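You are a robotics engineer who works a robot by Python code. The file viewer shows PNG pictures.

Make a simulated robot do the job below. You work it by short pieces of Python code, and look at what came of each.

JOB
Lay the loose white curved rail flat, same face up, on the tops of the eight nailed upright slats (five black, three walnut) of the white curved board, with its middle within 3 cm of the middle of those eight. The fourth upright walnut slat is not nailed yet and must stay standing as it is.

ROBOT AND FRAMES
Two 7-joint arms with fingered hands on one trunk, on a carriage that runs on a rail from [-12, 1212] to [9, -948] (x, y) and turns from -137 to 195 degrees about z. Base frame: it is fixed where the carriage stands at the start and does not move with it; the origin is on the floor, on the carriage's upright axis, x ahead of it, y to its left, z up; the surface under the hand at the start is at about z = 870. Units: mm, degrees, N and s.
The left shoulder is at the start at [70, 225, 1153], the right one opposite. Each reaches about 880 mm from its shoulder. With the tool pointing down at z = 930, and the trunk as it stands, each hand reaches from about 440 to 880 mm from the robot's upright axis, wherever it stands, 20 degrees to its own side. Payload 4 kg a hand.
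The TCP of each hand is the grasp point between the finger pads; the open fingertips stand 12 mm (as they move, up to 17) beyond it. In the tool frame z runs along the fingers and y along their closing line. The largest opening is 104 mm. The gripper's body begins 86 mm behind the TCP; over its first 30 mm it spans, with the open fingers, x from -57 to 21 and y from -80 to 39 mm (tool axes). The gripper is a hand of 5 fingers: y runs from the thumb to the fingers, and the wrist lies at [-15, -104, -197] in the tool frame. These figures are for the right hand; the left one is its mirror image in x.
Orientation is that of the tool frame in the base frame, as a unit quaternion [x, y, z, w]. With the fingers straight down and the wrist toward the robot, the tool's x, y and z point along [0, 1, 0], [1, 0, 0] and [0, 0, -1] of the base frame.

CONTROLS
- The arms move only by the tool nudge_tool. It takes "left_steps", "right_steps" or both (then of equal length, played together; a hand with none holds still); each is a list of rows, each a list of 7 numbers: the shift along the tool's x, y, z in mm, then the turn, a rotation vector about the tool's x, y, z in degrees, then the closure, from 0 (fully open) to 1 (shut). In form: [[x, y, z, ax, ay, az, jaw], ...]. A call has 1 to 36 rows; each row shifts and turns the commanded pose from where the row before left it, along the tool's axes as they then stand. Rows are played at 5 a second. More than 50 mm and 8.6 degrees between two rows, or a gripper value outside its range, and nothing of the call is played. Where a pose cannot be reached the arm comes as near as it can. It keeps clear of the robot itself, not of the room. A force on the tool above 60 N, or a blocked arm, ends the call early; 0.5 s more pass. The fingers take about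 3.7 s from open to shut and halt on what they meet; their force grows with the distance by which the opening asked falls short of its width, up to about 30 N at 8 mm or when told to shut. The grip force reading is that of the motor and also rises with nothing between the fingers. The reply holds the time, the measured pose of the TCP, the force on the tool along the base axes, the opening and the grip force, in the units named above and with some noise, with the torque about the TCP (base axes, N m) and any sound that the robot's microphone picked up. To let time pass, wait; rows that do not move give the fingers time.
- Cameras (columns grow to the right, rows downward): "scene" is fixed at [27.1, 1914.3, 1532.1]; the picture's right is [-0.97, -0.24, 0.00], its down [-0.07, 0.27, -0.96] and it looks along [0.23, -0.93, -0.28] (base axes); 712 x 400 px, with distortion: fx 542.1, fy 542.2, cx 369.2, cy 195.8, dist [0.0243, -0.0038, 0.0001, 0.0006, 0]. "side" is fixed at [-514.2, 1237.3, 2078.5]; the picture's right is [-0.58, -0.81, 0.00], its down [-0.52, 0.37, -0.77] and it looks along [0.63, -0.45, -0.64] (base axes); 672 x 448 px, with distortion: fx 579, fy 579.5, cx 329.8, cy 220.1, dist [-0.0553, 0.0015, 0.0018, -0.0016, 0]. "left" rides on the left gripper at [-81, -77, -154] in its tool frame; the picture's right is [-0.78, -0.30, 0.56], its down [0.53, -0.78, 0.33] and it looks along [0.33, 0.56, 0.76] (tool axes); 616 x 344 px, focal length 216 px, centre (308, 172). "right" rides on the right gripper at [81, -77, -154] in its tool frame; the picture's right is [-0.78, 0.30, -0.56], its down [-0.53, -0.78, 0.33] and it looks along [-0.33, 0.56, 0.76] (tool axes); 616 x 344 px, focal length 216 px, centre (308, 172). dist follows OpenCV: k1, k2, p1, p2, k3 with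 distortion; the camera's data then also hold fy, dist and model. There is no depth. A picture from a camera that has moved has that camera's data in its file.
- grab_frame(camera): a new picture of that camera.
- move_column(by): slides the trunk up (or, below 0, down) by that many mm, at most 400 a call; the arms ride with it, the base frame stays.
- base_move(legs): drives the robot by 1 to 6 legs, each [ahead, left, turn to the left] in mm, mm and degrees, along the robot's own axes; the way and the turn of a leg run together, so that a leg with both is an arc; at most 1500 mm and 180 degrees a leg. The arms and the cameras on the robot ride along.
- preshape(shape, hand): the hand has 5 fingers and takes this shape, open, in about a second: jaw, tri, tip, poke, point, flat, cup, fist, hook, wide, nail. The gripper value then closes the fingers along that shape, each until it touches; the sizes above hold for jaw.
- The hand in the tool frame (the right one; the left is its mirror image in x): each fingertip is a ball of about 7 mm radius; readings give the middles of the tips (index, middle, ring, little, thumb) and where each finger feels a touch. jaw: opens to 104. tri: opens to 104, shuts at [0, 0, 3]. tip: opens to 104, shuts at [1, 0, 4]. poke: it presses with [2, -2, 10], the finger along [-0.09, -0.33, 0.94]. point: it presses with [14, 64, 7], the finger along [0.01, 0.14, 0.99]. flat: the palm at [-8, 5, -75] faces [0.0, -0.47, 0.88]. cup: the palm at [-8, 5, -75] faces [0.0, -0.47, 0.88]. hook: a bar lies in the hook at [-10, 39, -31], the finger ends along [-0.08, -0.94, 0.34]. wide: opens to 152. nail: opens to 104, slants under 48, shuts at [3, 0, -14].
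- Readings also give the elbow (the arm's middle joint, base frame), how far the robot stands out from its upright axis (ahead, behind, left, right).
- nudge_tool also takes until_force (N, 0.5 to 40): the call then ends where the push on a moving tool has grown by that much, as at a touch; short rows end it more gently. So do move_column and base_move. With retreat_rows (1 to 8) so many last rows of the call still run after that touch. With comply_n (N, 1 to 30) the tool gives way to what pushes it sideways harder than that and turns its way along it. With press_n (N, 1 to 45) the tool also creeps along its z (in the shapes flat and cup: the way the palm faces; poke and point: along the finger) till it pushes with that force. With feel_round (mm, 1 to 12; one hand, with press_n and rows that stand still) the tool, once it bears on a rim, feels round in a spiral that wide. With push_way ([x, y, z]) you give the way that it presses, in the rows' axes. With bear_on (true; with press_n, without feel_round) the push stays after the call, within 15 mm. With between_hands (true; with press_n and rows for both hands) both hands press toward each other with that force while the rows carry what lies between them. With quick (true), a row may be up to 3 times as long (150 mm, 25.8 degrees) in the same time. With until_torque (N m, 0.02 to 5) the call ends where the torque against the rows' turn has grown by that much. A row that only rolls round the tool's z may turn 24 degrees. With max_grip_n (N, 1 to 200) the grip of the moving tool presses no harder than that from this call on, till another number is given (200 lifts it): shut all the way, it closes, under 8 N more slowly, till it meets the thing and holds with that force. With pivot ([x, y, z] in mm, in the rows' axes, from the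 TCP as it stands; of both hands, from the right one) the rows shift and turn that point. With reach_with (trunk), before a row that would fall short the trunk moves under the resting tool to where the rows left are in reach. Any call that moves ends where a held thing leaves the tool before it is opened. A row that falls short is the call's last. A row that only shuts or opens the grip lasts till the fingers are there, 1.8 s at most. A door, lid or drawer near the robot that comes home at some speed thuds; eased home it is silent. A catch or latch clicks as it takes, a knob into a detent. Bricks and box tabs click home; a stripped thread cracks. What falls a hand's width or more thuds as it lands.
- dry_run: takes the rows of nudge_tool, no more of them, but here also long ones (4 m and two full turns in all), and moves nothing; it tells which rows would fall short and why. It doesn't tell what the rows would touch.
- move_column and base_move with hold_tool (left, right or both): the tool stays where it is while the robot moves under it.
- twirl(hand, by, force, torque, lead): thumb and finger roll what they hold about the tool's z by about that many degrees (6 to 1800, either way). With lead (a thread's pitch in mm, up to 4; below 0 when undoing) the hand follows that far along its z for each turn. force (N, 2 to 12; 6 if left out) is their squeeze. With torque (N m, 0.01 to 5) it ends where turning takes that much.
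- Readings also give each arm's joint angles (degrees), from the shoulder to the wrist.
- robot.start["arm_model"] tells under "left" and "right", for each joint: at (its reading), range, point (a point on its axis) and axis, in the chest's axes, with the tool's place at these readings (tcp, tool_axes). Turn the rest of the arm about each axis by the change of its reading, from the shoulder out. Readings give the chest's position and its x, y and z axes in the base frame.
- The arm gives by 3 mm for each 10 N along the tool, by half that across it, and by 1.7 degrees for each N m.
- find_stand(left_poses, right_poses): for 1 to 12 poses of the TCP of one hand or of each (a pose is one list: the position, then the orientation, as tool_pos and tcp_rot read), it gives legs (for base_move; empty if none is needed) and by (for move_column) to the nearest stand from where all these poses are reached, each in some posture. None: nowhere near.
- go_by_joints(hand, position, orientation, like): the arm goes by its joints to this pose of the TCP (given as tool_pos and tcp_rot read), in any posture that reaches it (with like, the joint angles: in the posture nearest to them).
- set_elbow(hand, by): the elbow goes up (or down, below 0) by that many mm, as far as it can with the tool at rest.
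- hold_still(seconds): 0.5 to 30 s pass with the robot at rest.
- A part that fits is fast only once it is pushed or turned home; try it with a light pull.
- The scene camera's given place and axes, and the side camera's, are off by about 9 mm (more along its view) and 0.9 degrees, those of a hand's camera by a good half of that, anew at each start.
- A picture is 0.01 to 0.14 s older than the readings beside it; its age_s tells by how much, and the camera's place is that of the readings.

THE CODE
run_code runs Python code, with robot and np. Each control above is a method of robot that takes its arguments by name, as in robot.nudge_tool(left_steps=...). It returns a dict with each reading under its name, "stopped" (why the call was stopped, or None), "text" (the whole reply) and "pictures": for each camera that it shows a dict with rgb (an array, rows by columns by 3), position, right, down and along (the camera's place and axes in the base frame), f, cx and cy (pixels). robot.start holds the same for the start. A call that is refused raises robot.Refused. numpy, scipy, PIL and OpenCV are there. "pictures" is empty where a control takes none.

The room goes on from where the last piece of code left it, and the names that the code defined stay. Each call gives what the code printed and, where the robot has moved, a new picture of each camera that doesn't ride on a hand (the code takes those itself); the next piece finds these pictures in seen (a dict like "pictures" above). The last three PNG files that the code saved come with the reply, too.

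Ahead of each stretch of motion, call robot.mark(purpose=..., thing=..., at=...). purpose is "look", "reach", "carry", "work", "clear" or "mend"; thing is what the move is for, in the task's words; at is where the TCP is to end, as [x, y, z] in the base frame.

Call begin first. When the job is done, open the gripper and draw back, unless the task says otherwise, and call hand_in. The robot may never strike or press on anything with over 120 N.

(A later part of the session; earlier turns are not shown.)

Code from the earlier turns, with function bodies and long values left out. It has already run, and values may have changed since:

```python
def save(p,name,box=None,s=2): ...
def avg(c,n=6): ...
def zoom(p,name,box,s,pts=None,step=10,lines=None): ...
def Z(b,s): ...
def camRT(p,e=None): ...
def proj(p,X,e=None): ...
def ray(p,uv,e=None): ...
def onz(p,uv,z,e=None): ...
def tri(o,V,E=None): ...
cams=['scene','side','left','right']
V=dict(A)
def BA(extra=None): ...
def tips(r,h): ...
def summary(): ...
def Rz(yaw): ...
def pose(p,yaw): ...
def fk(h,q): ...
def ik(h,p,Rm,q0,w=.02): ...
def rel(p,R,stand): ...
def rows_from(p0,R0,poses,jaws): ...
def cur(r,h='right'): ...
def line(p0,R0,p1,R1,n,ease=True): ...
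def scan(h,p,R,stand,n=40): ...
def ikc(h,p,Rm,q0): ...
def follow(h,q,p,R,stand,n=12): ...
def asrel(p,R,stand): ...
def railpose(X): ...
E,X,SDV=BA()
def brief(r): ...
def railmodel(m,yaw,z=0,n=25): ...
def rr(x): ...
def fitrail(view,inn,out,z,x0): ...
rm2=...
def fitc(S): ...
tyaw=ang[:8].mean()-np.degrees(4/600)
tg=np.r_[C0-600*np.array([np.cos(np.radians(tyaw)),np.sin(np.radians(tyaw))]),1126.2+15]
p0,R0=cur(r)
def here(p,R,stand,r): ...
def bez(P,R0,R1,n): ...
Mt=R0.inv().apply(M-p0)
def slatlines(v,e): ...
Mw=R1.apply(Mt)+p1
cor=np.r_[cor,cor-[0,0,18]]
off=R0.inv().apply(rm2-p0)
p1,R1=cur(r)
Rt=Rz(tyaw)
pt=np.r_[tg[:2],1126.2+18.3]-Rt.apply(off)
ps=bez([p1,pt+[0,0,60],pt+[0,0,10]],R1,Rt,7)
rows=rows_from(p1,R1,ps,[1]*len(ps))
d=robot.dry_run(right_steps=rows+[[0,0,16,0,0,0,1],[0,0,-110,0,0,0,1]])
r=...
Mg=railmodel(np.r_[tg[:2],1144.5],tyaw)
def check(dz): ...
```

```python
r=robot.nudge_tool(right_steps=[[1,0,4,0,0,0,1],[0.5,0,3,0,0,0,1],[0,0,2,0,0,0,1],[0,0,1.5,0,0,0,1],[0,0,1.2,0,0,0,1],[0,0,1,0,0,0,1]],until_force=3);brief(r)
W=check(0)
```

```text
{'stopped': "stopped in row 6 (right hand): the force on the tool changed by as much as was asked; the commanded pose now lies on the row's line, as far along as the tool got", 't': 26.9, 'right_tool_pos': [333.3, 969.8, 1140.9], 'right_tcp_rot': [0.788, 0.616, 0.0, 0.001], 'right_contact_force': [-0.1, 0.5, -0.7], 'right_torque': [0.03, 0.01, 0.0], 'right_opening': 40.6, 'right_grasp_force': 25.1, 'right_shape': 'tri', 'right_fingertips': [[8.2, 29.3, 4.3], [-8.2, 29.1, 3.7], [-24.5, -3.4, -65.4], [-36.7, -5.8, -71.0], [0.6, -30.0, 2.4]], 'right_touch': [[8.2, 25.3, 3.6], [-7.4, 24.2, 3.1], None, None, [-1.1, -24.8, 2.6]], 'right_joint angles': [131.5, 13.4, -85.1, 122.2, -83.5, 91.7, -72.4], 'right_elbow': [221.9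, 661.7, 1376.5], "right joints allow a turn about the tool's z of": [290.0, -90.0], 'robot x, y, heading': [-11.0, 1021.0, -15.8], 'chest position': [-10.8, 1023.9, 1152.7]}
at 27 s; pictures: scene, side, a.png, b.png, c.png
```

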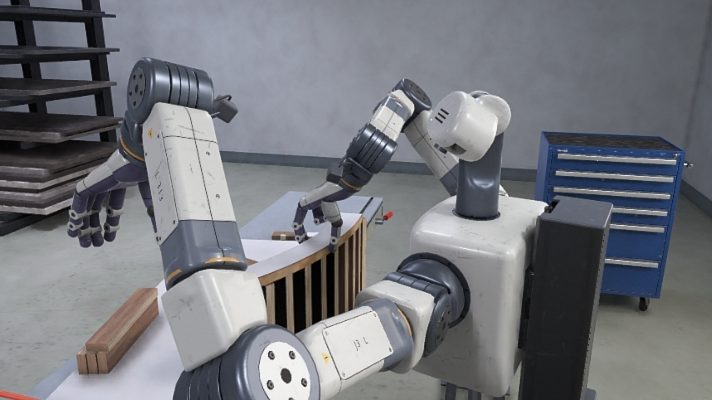

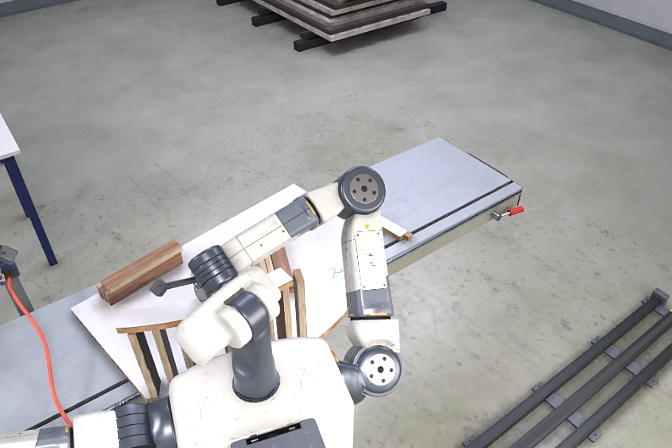

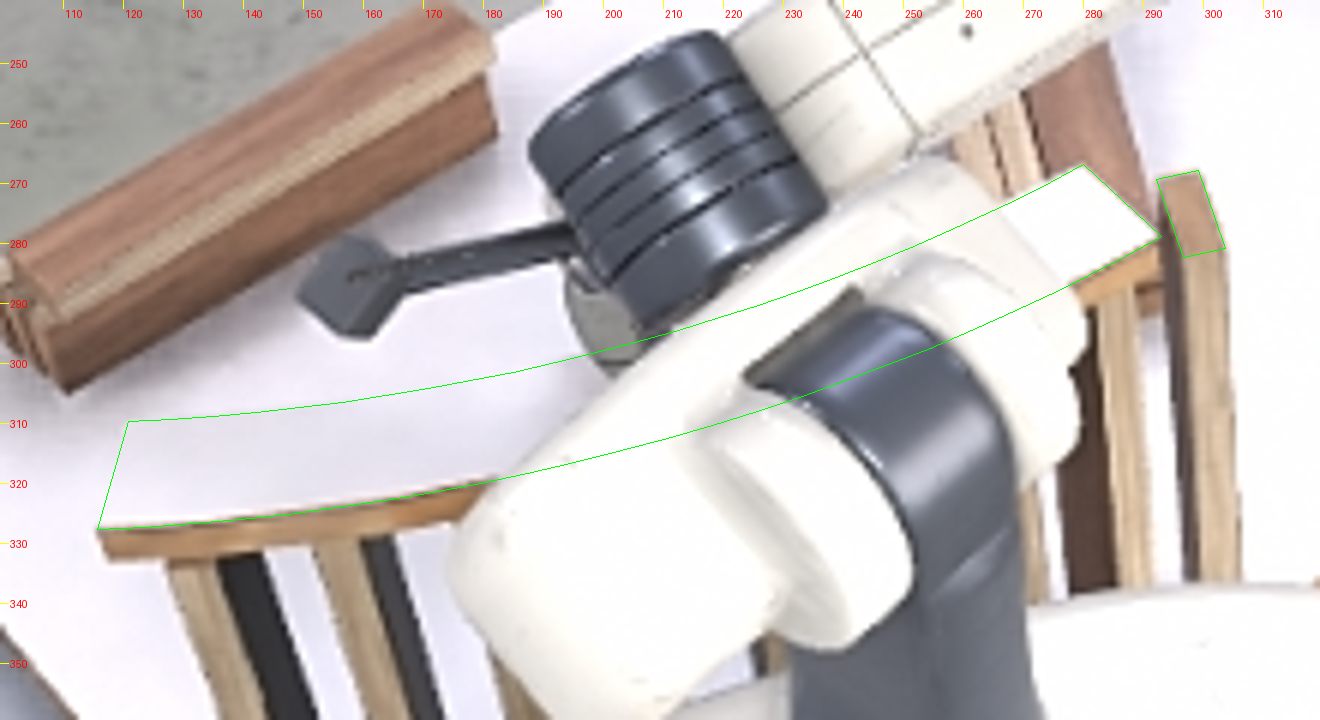

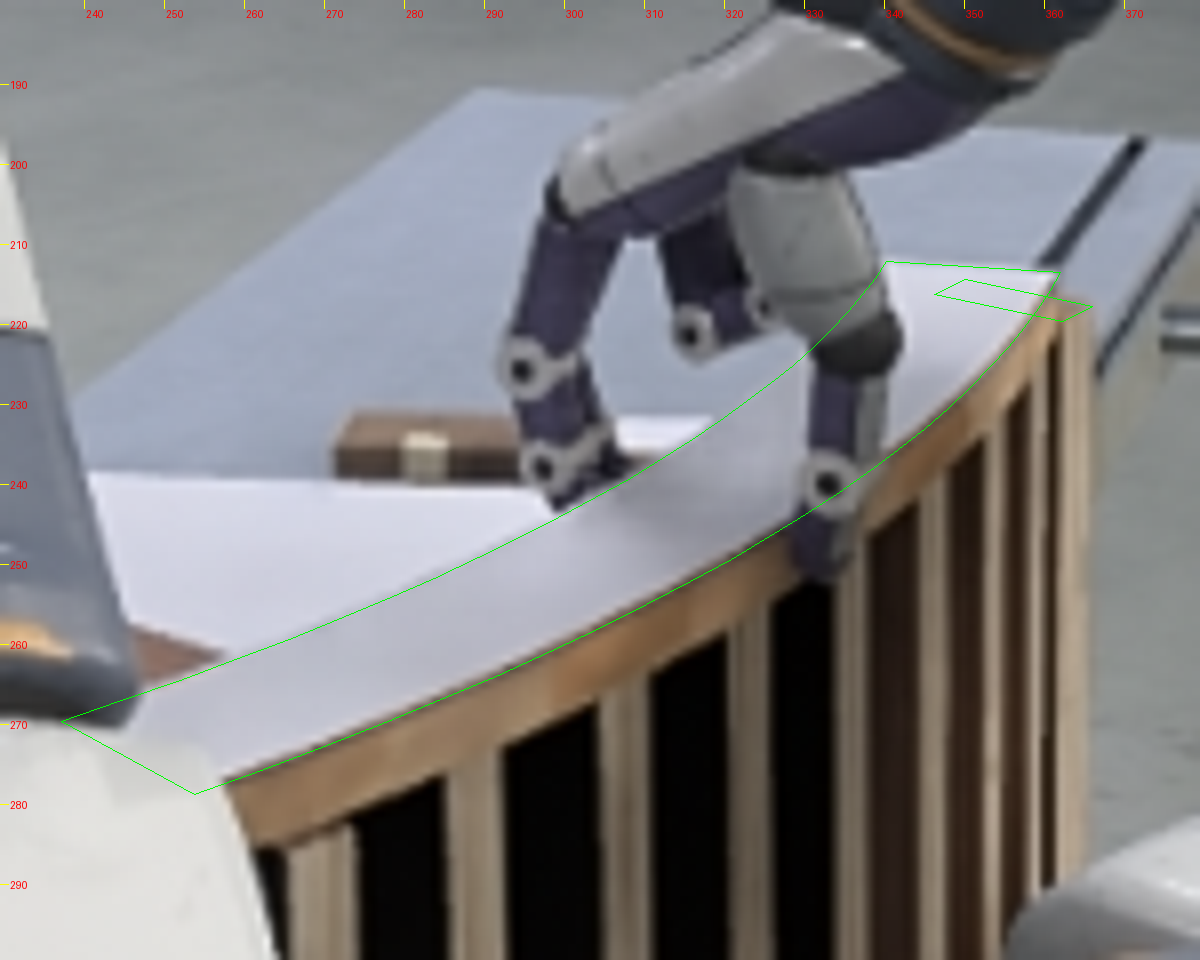

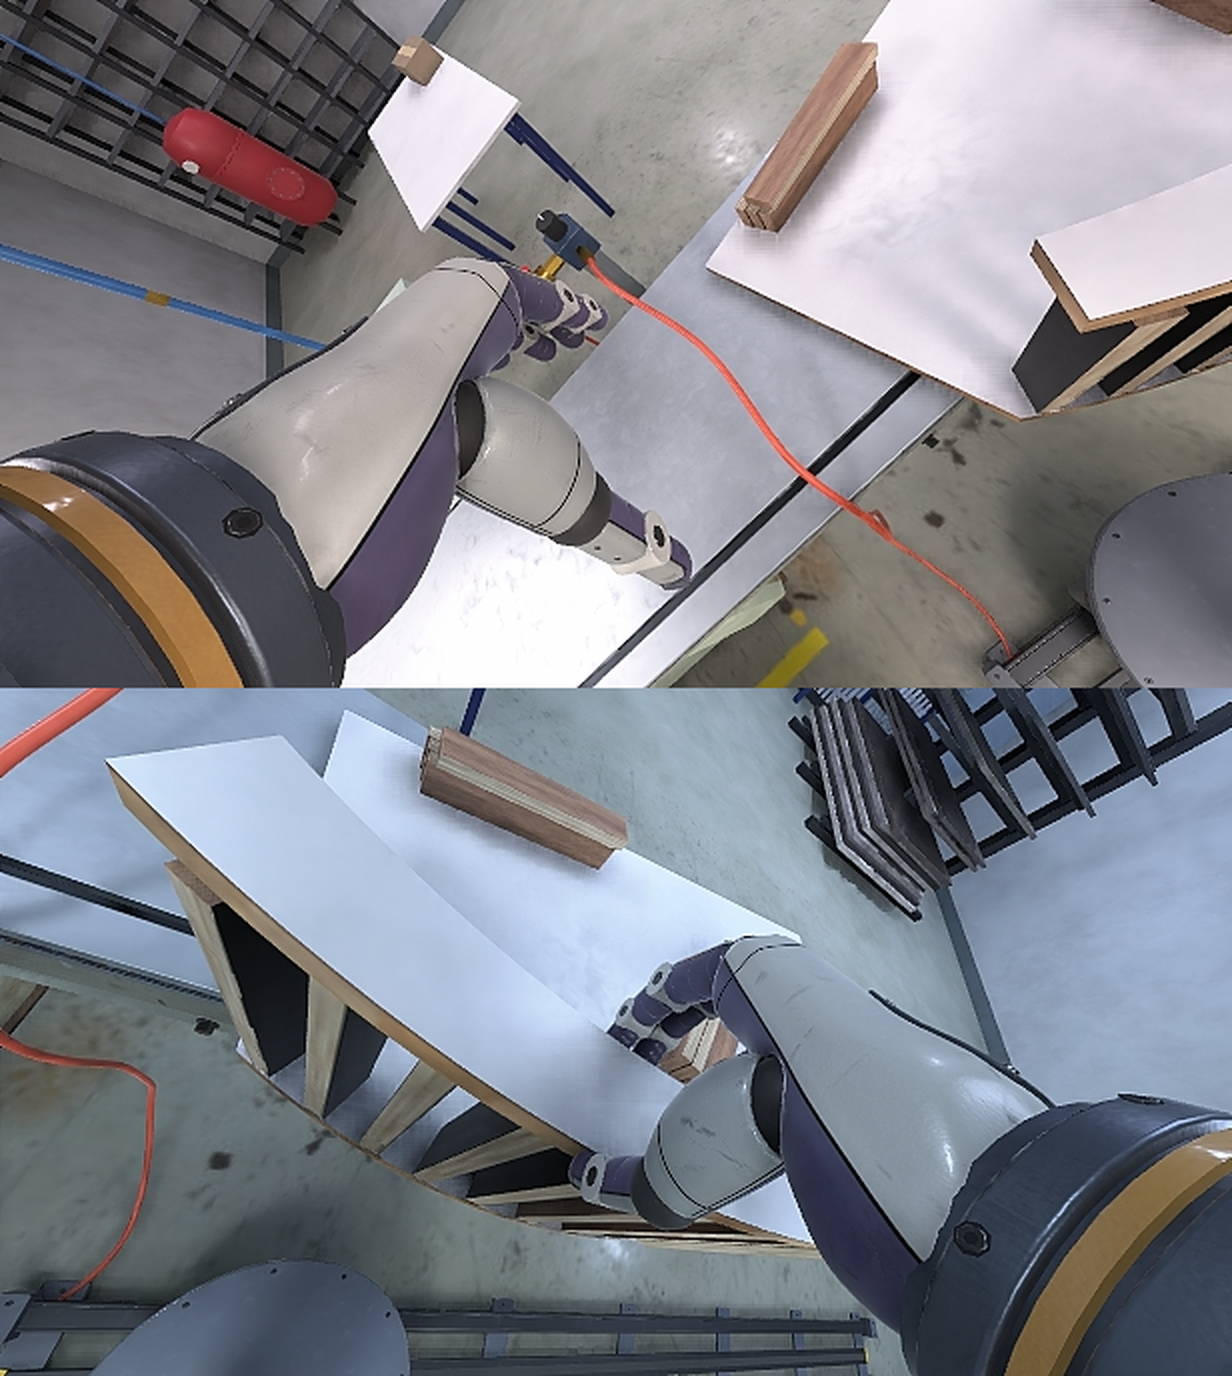

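```python
p1,R1=cur(r)
robot.mark(purpose='clear',thing='loose white curved rail',at=[float(v) for v in p1+[0,0,120]])
r=robot.nudge_tool(right_steps=[[0,0,0,0,0,0,.25]]);brief(r)
if r['right_opening']>66:
    r=robot.nudge_tool(right_steps=[[0,0,-d,0,0,0,j] for d,j in [(10,.2),(20,.15),(28,.1),(28,.05),(22,0),(12,0)]]);brief(r)
W=check(0)
```

```text
{'stopped': None, 't': 28.5, 'right_tool_pos': [333.1, 969.8, 1141.0], 'right_tcp_rot': [0.788, 0.616, 0.0, 0.001], 'right_contact_force': [0.1, 0.0, -0.8], 'right_mean force': [0.05, -0.1, -0.21], 'right_torque': [0.02, 0.02, -0.01], 'right_opening': 79.4, 'right_grasp_force': 0.1, 'right_shape': 'tri', 'right_fingertips': [[7.6, 45.9, 3.8], [-8.0, 46.2, 4.0], [-25.2, -7.0, -56.0], [-35.7, -9.1, -61.5], [-0.5, -47.3, 2.8]], 'right_joint angles': [131.5, 13.4, -85.1, 122.2, -83.5, 91.7, -72.3], 'right_elbow': [221.9, 661.7, 1376.5], "right joints allow a turn about the tool's z of": [290.0, -90.0], 'robot x, y, heading': [-11.0, 1021.0, -15.8], 'chest position': [-10.9, 1023.9, 1152.8]}
{'stopped': None, 't': 30.2, 'right_tool_pos': [332.7, 971.5, 1261.7], 'right_tcp_rot': [0.787, 0.616, 0.0, 0.001], 'right_contact_force': [-0.3, -0.2, -0.8], 'right_torque': [0.0, -0.03, -0.02], 'right_opening': 103.8, 'right_grasp_force': 0.0, 'right_shape': 'tri', 'right_fingertips': [[9.1, 58.0, 2.5], [-7.3, 58.7, 4.3], [-25.2, -7.0, -56.0], [-35.7, -9.1, -61.5], [-0.7, -58.8, 2.0]], 'right_joint angles': [139.0, 14.1, -77.5, 105.8, -74.4, 100.2, -86.9], 'right_elbow': [184.9, 668.2, 1408.5], "right joints allow a turn about the tool's z of": [90.0, -90.0], 'robot x, y, heading': [-11.0, 1021.0, -15.8], 'chest position': [-11.2, 1023.9, 1152.7]}
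at 30 s; pictures: scene, side, a.png, b.png, c.png
```

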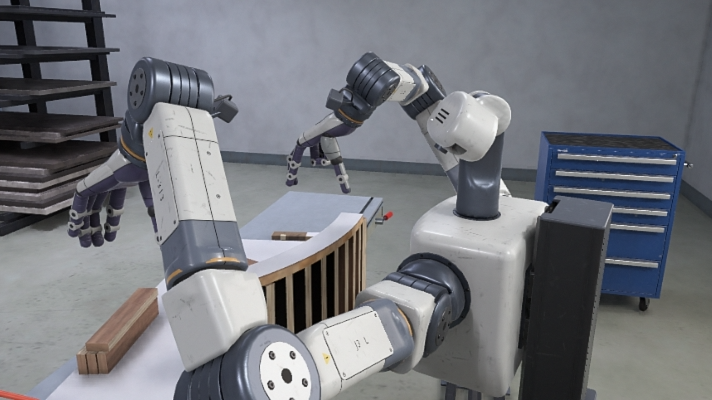

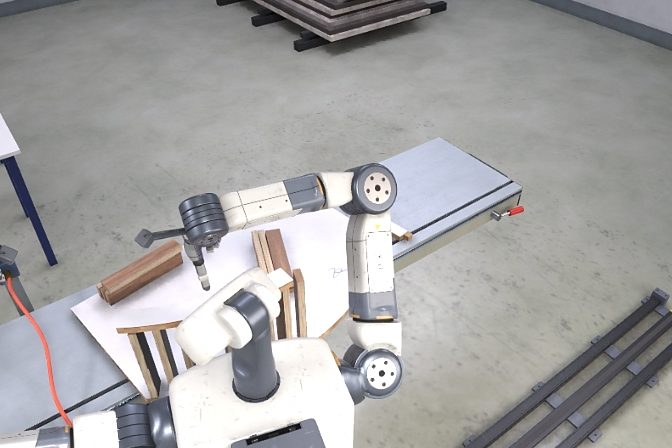

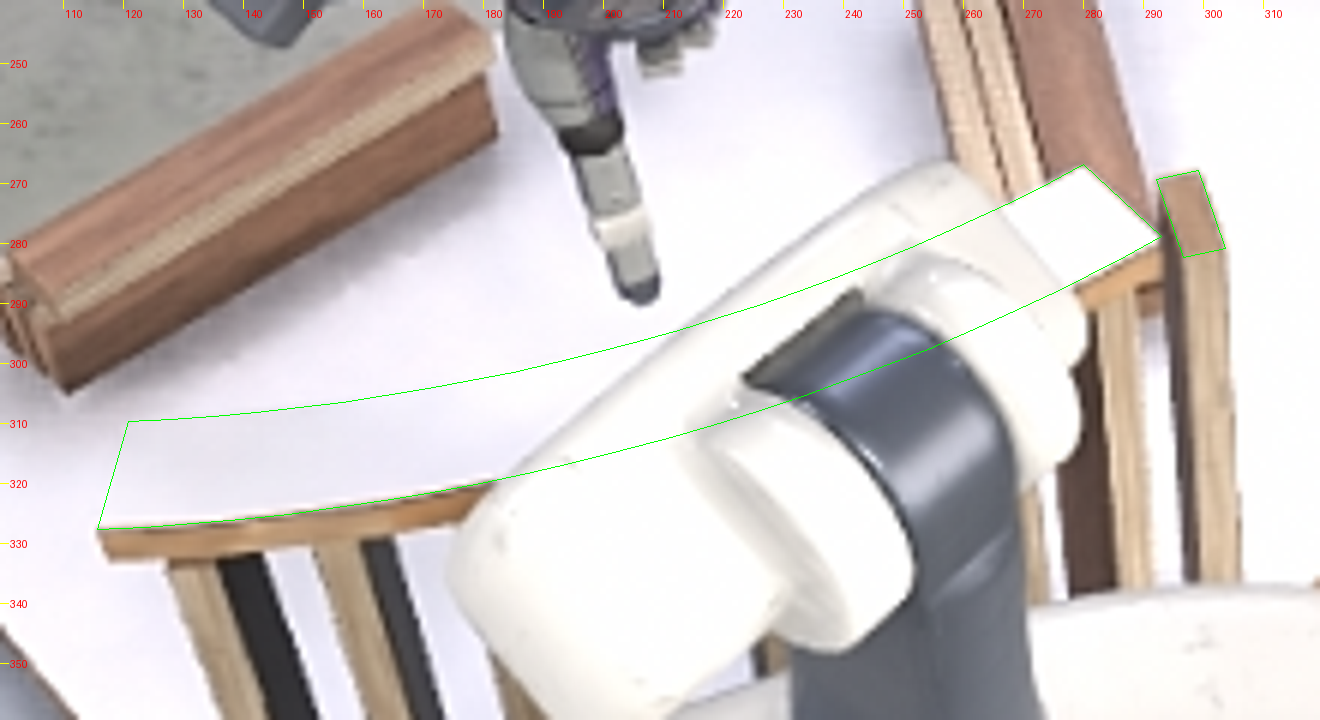

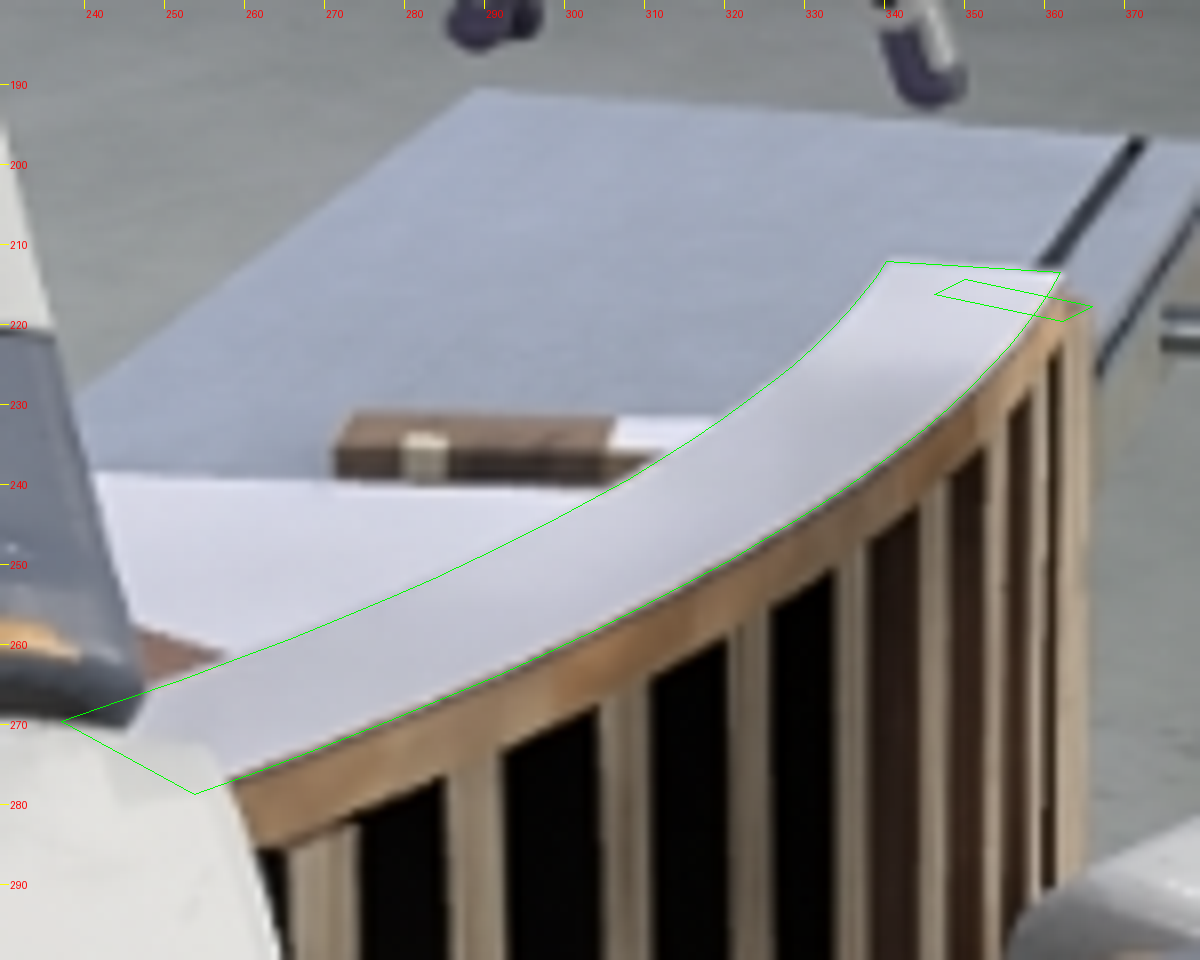

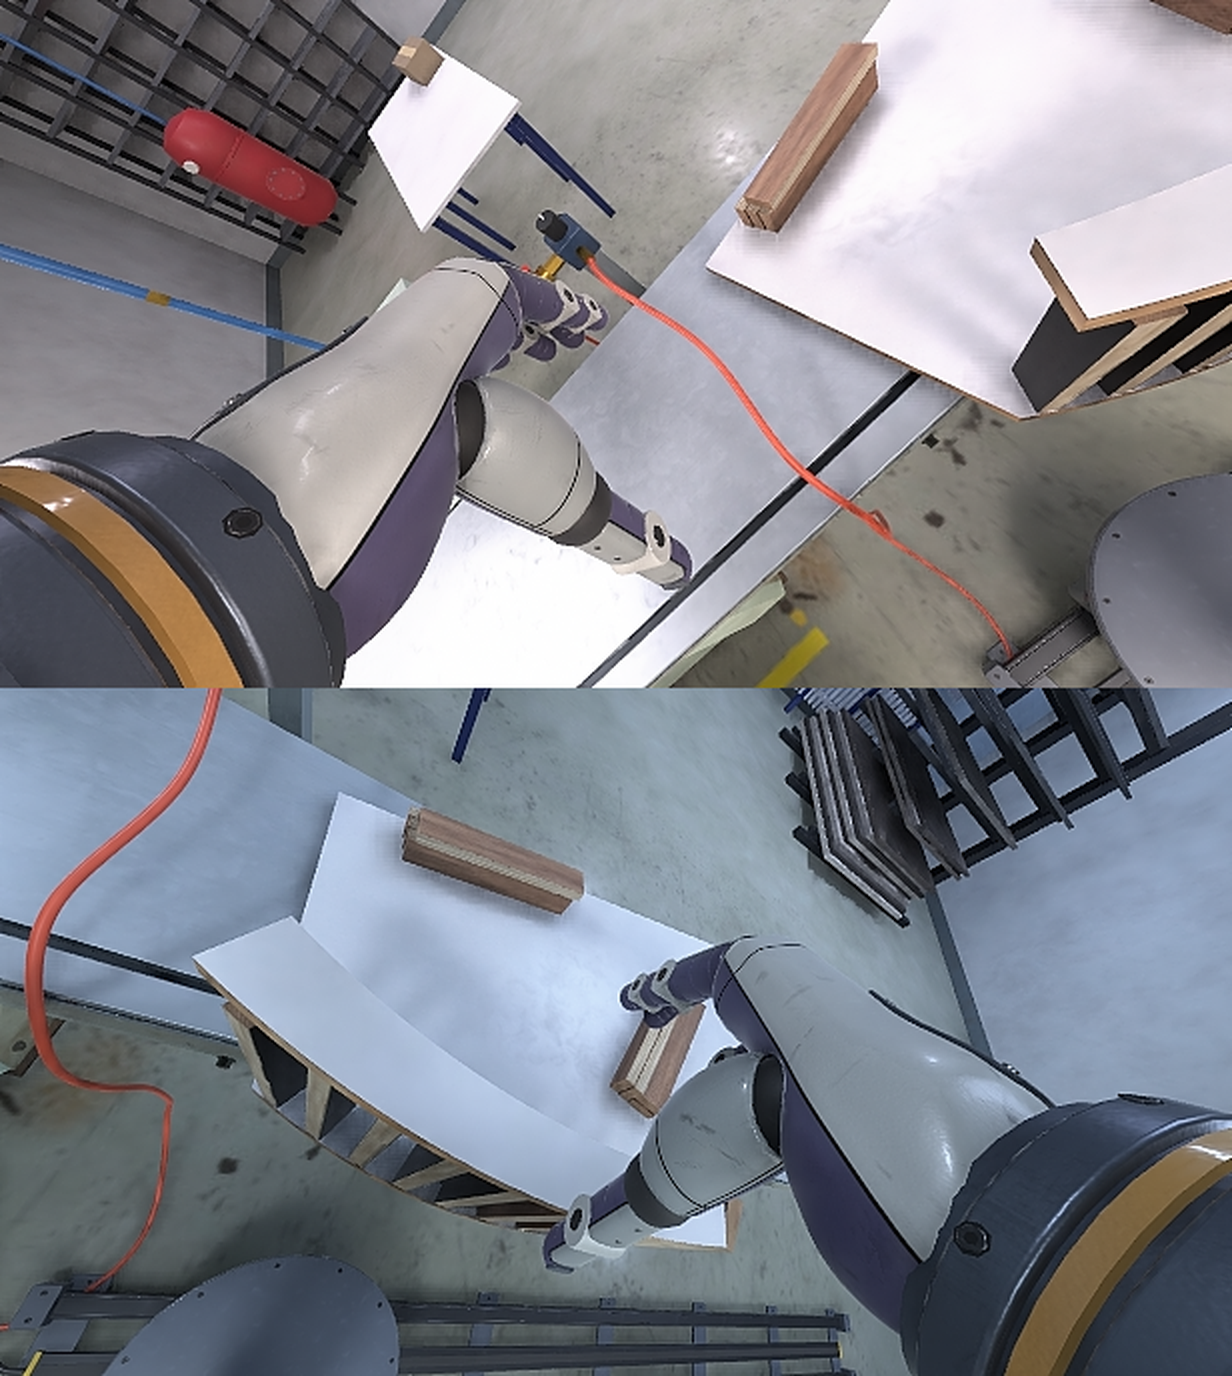

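Request:
hand_in()

```text
Handed in.
```

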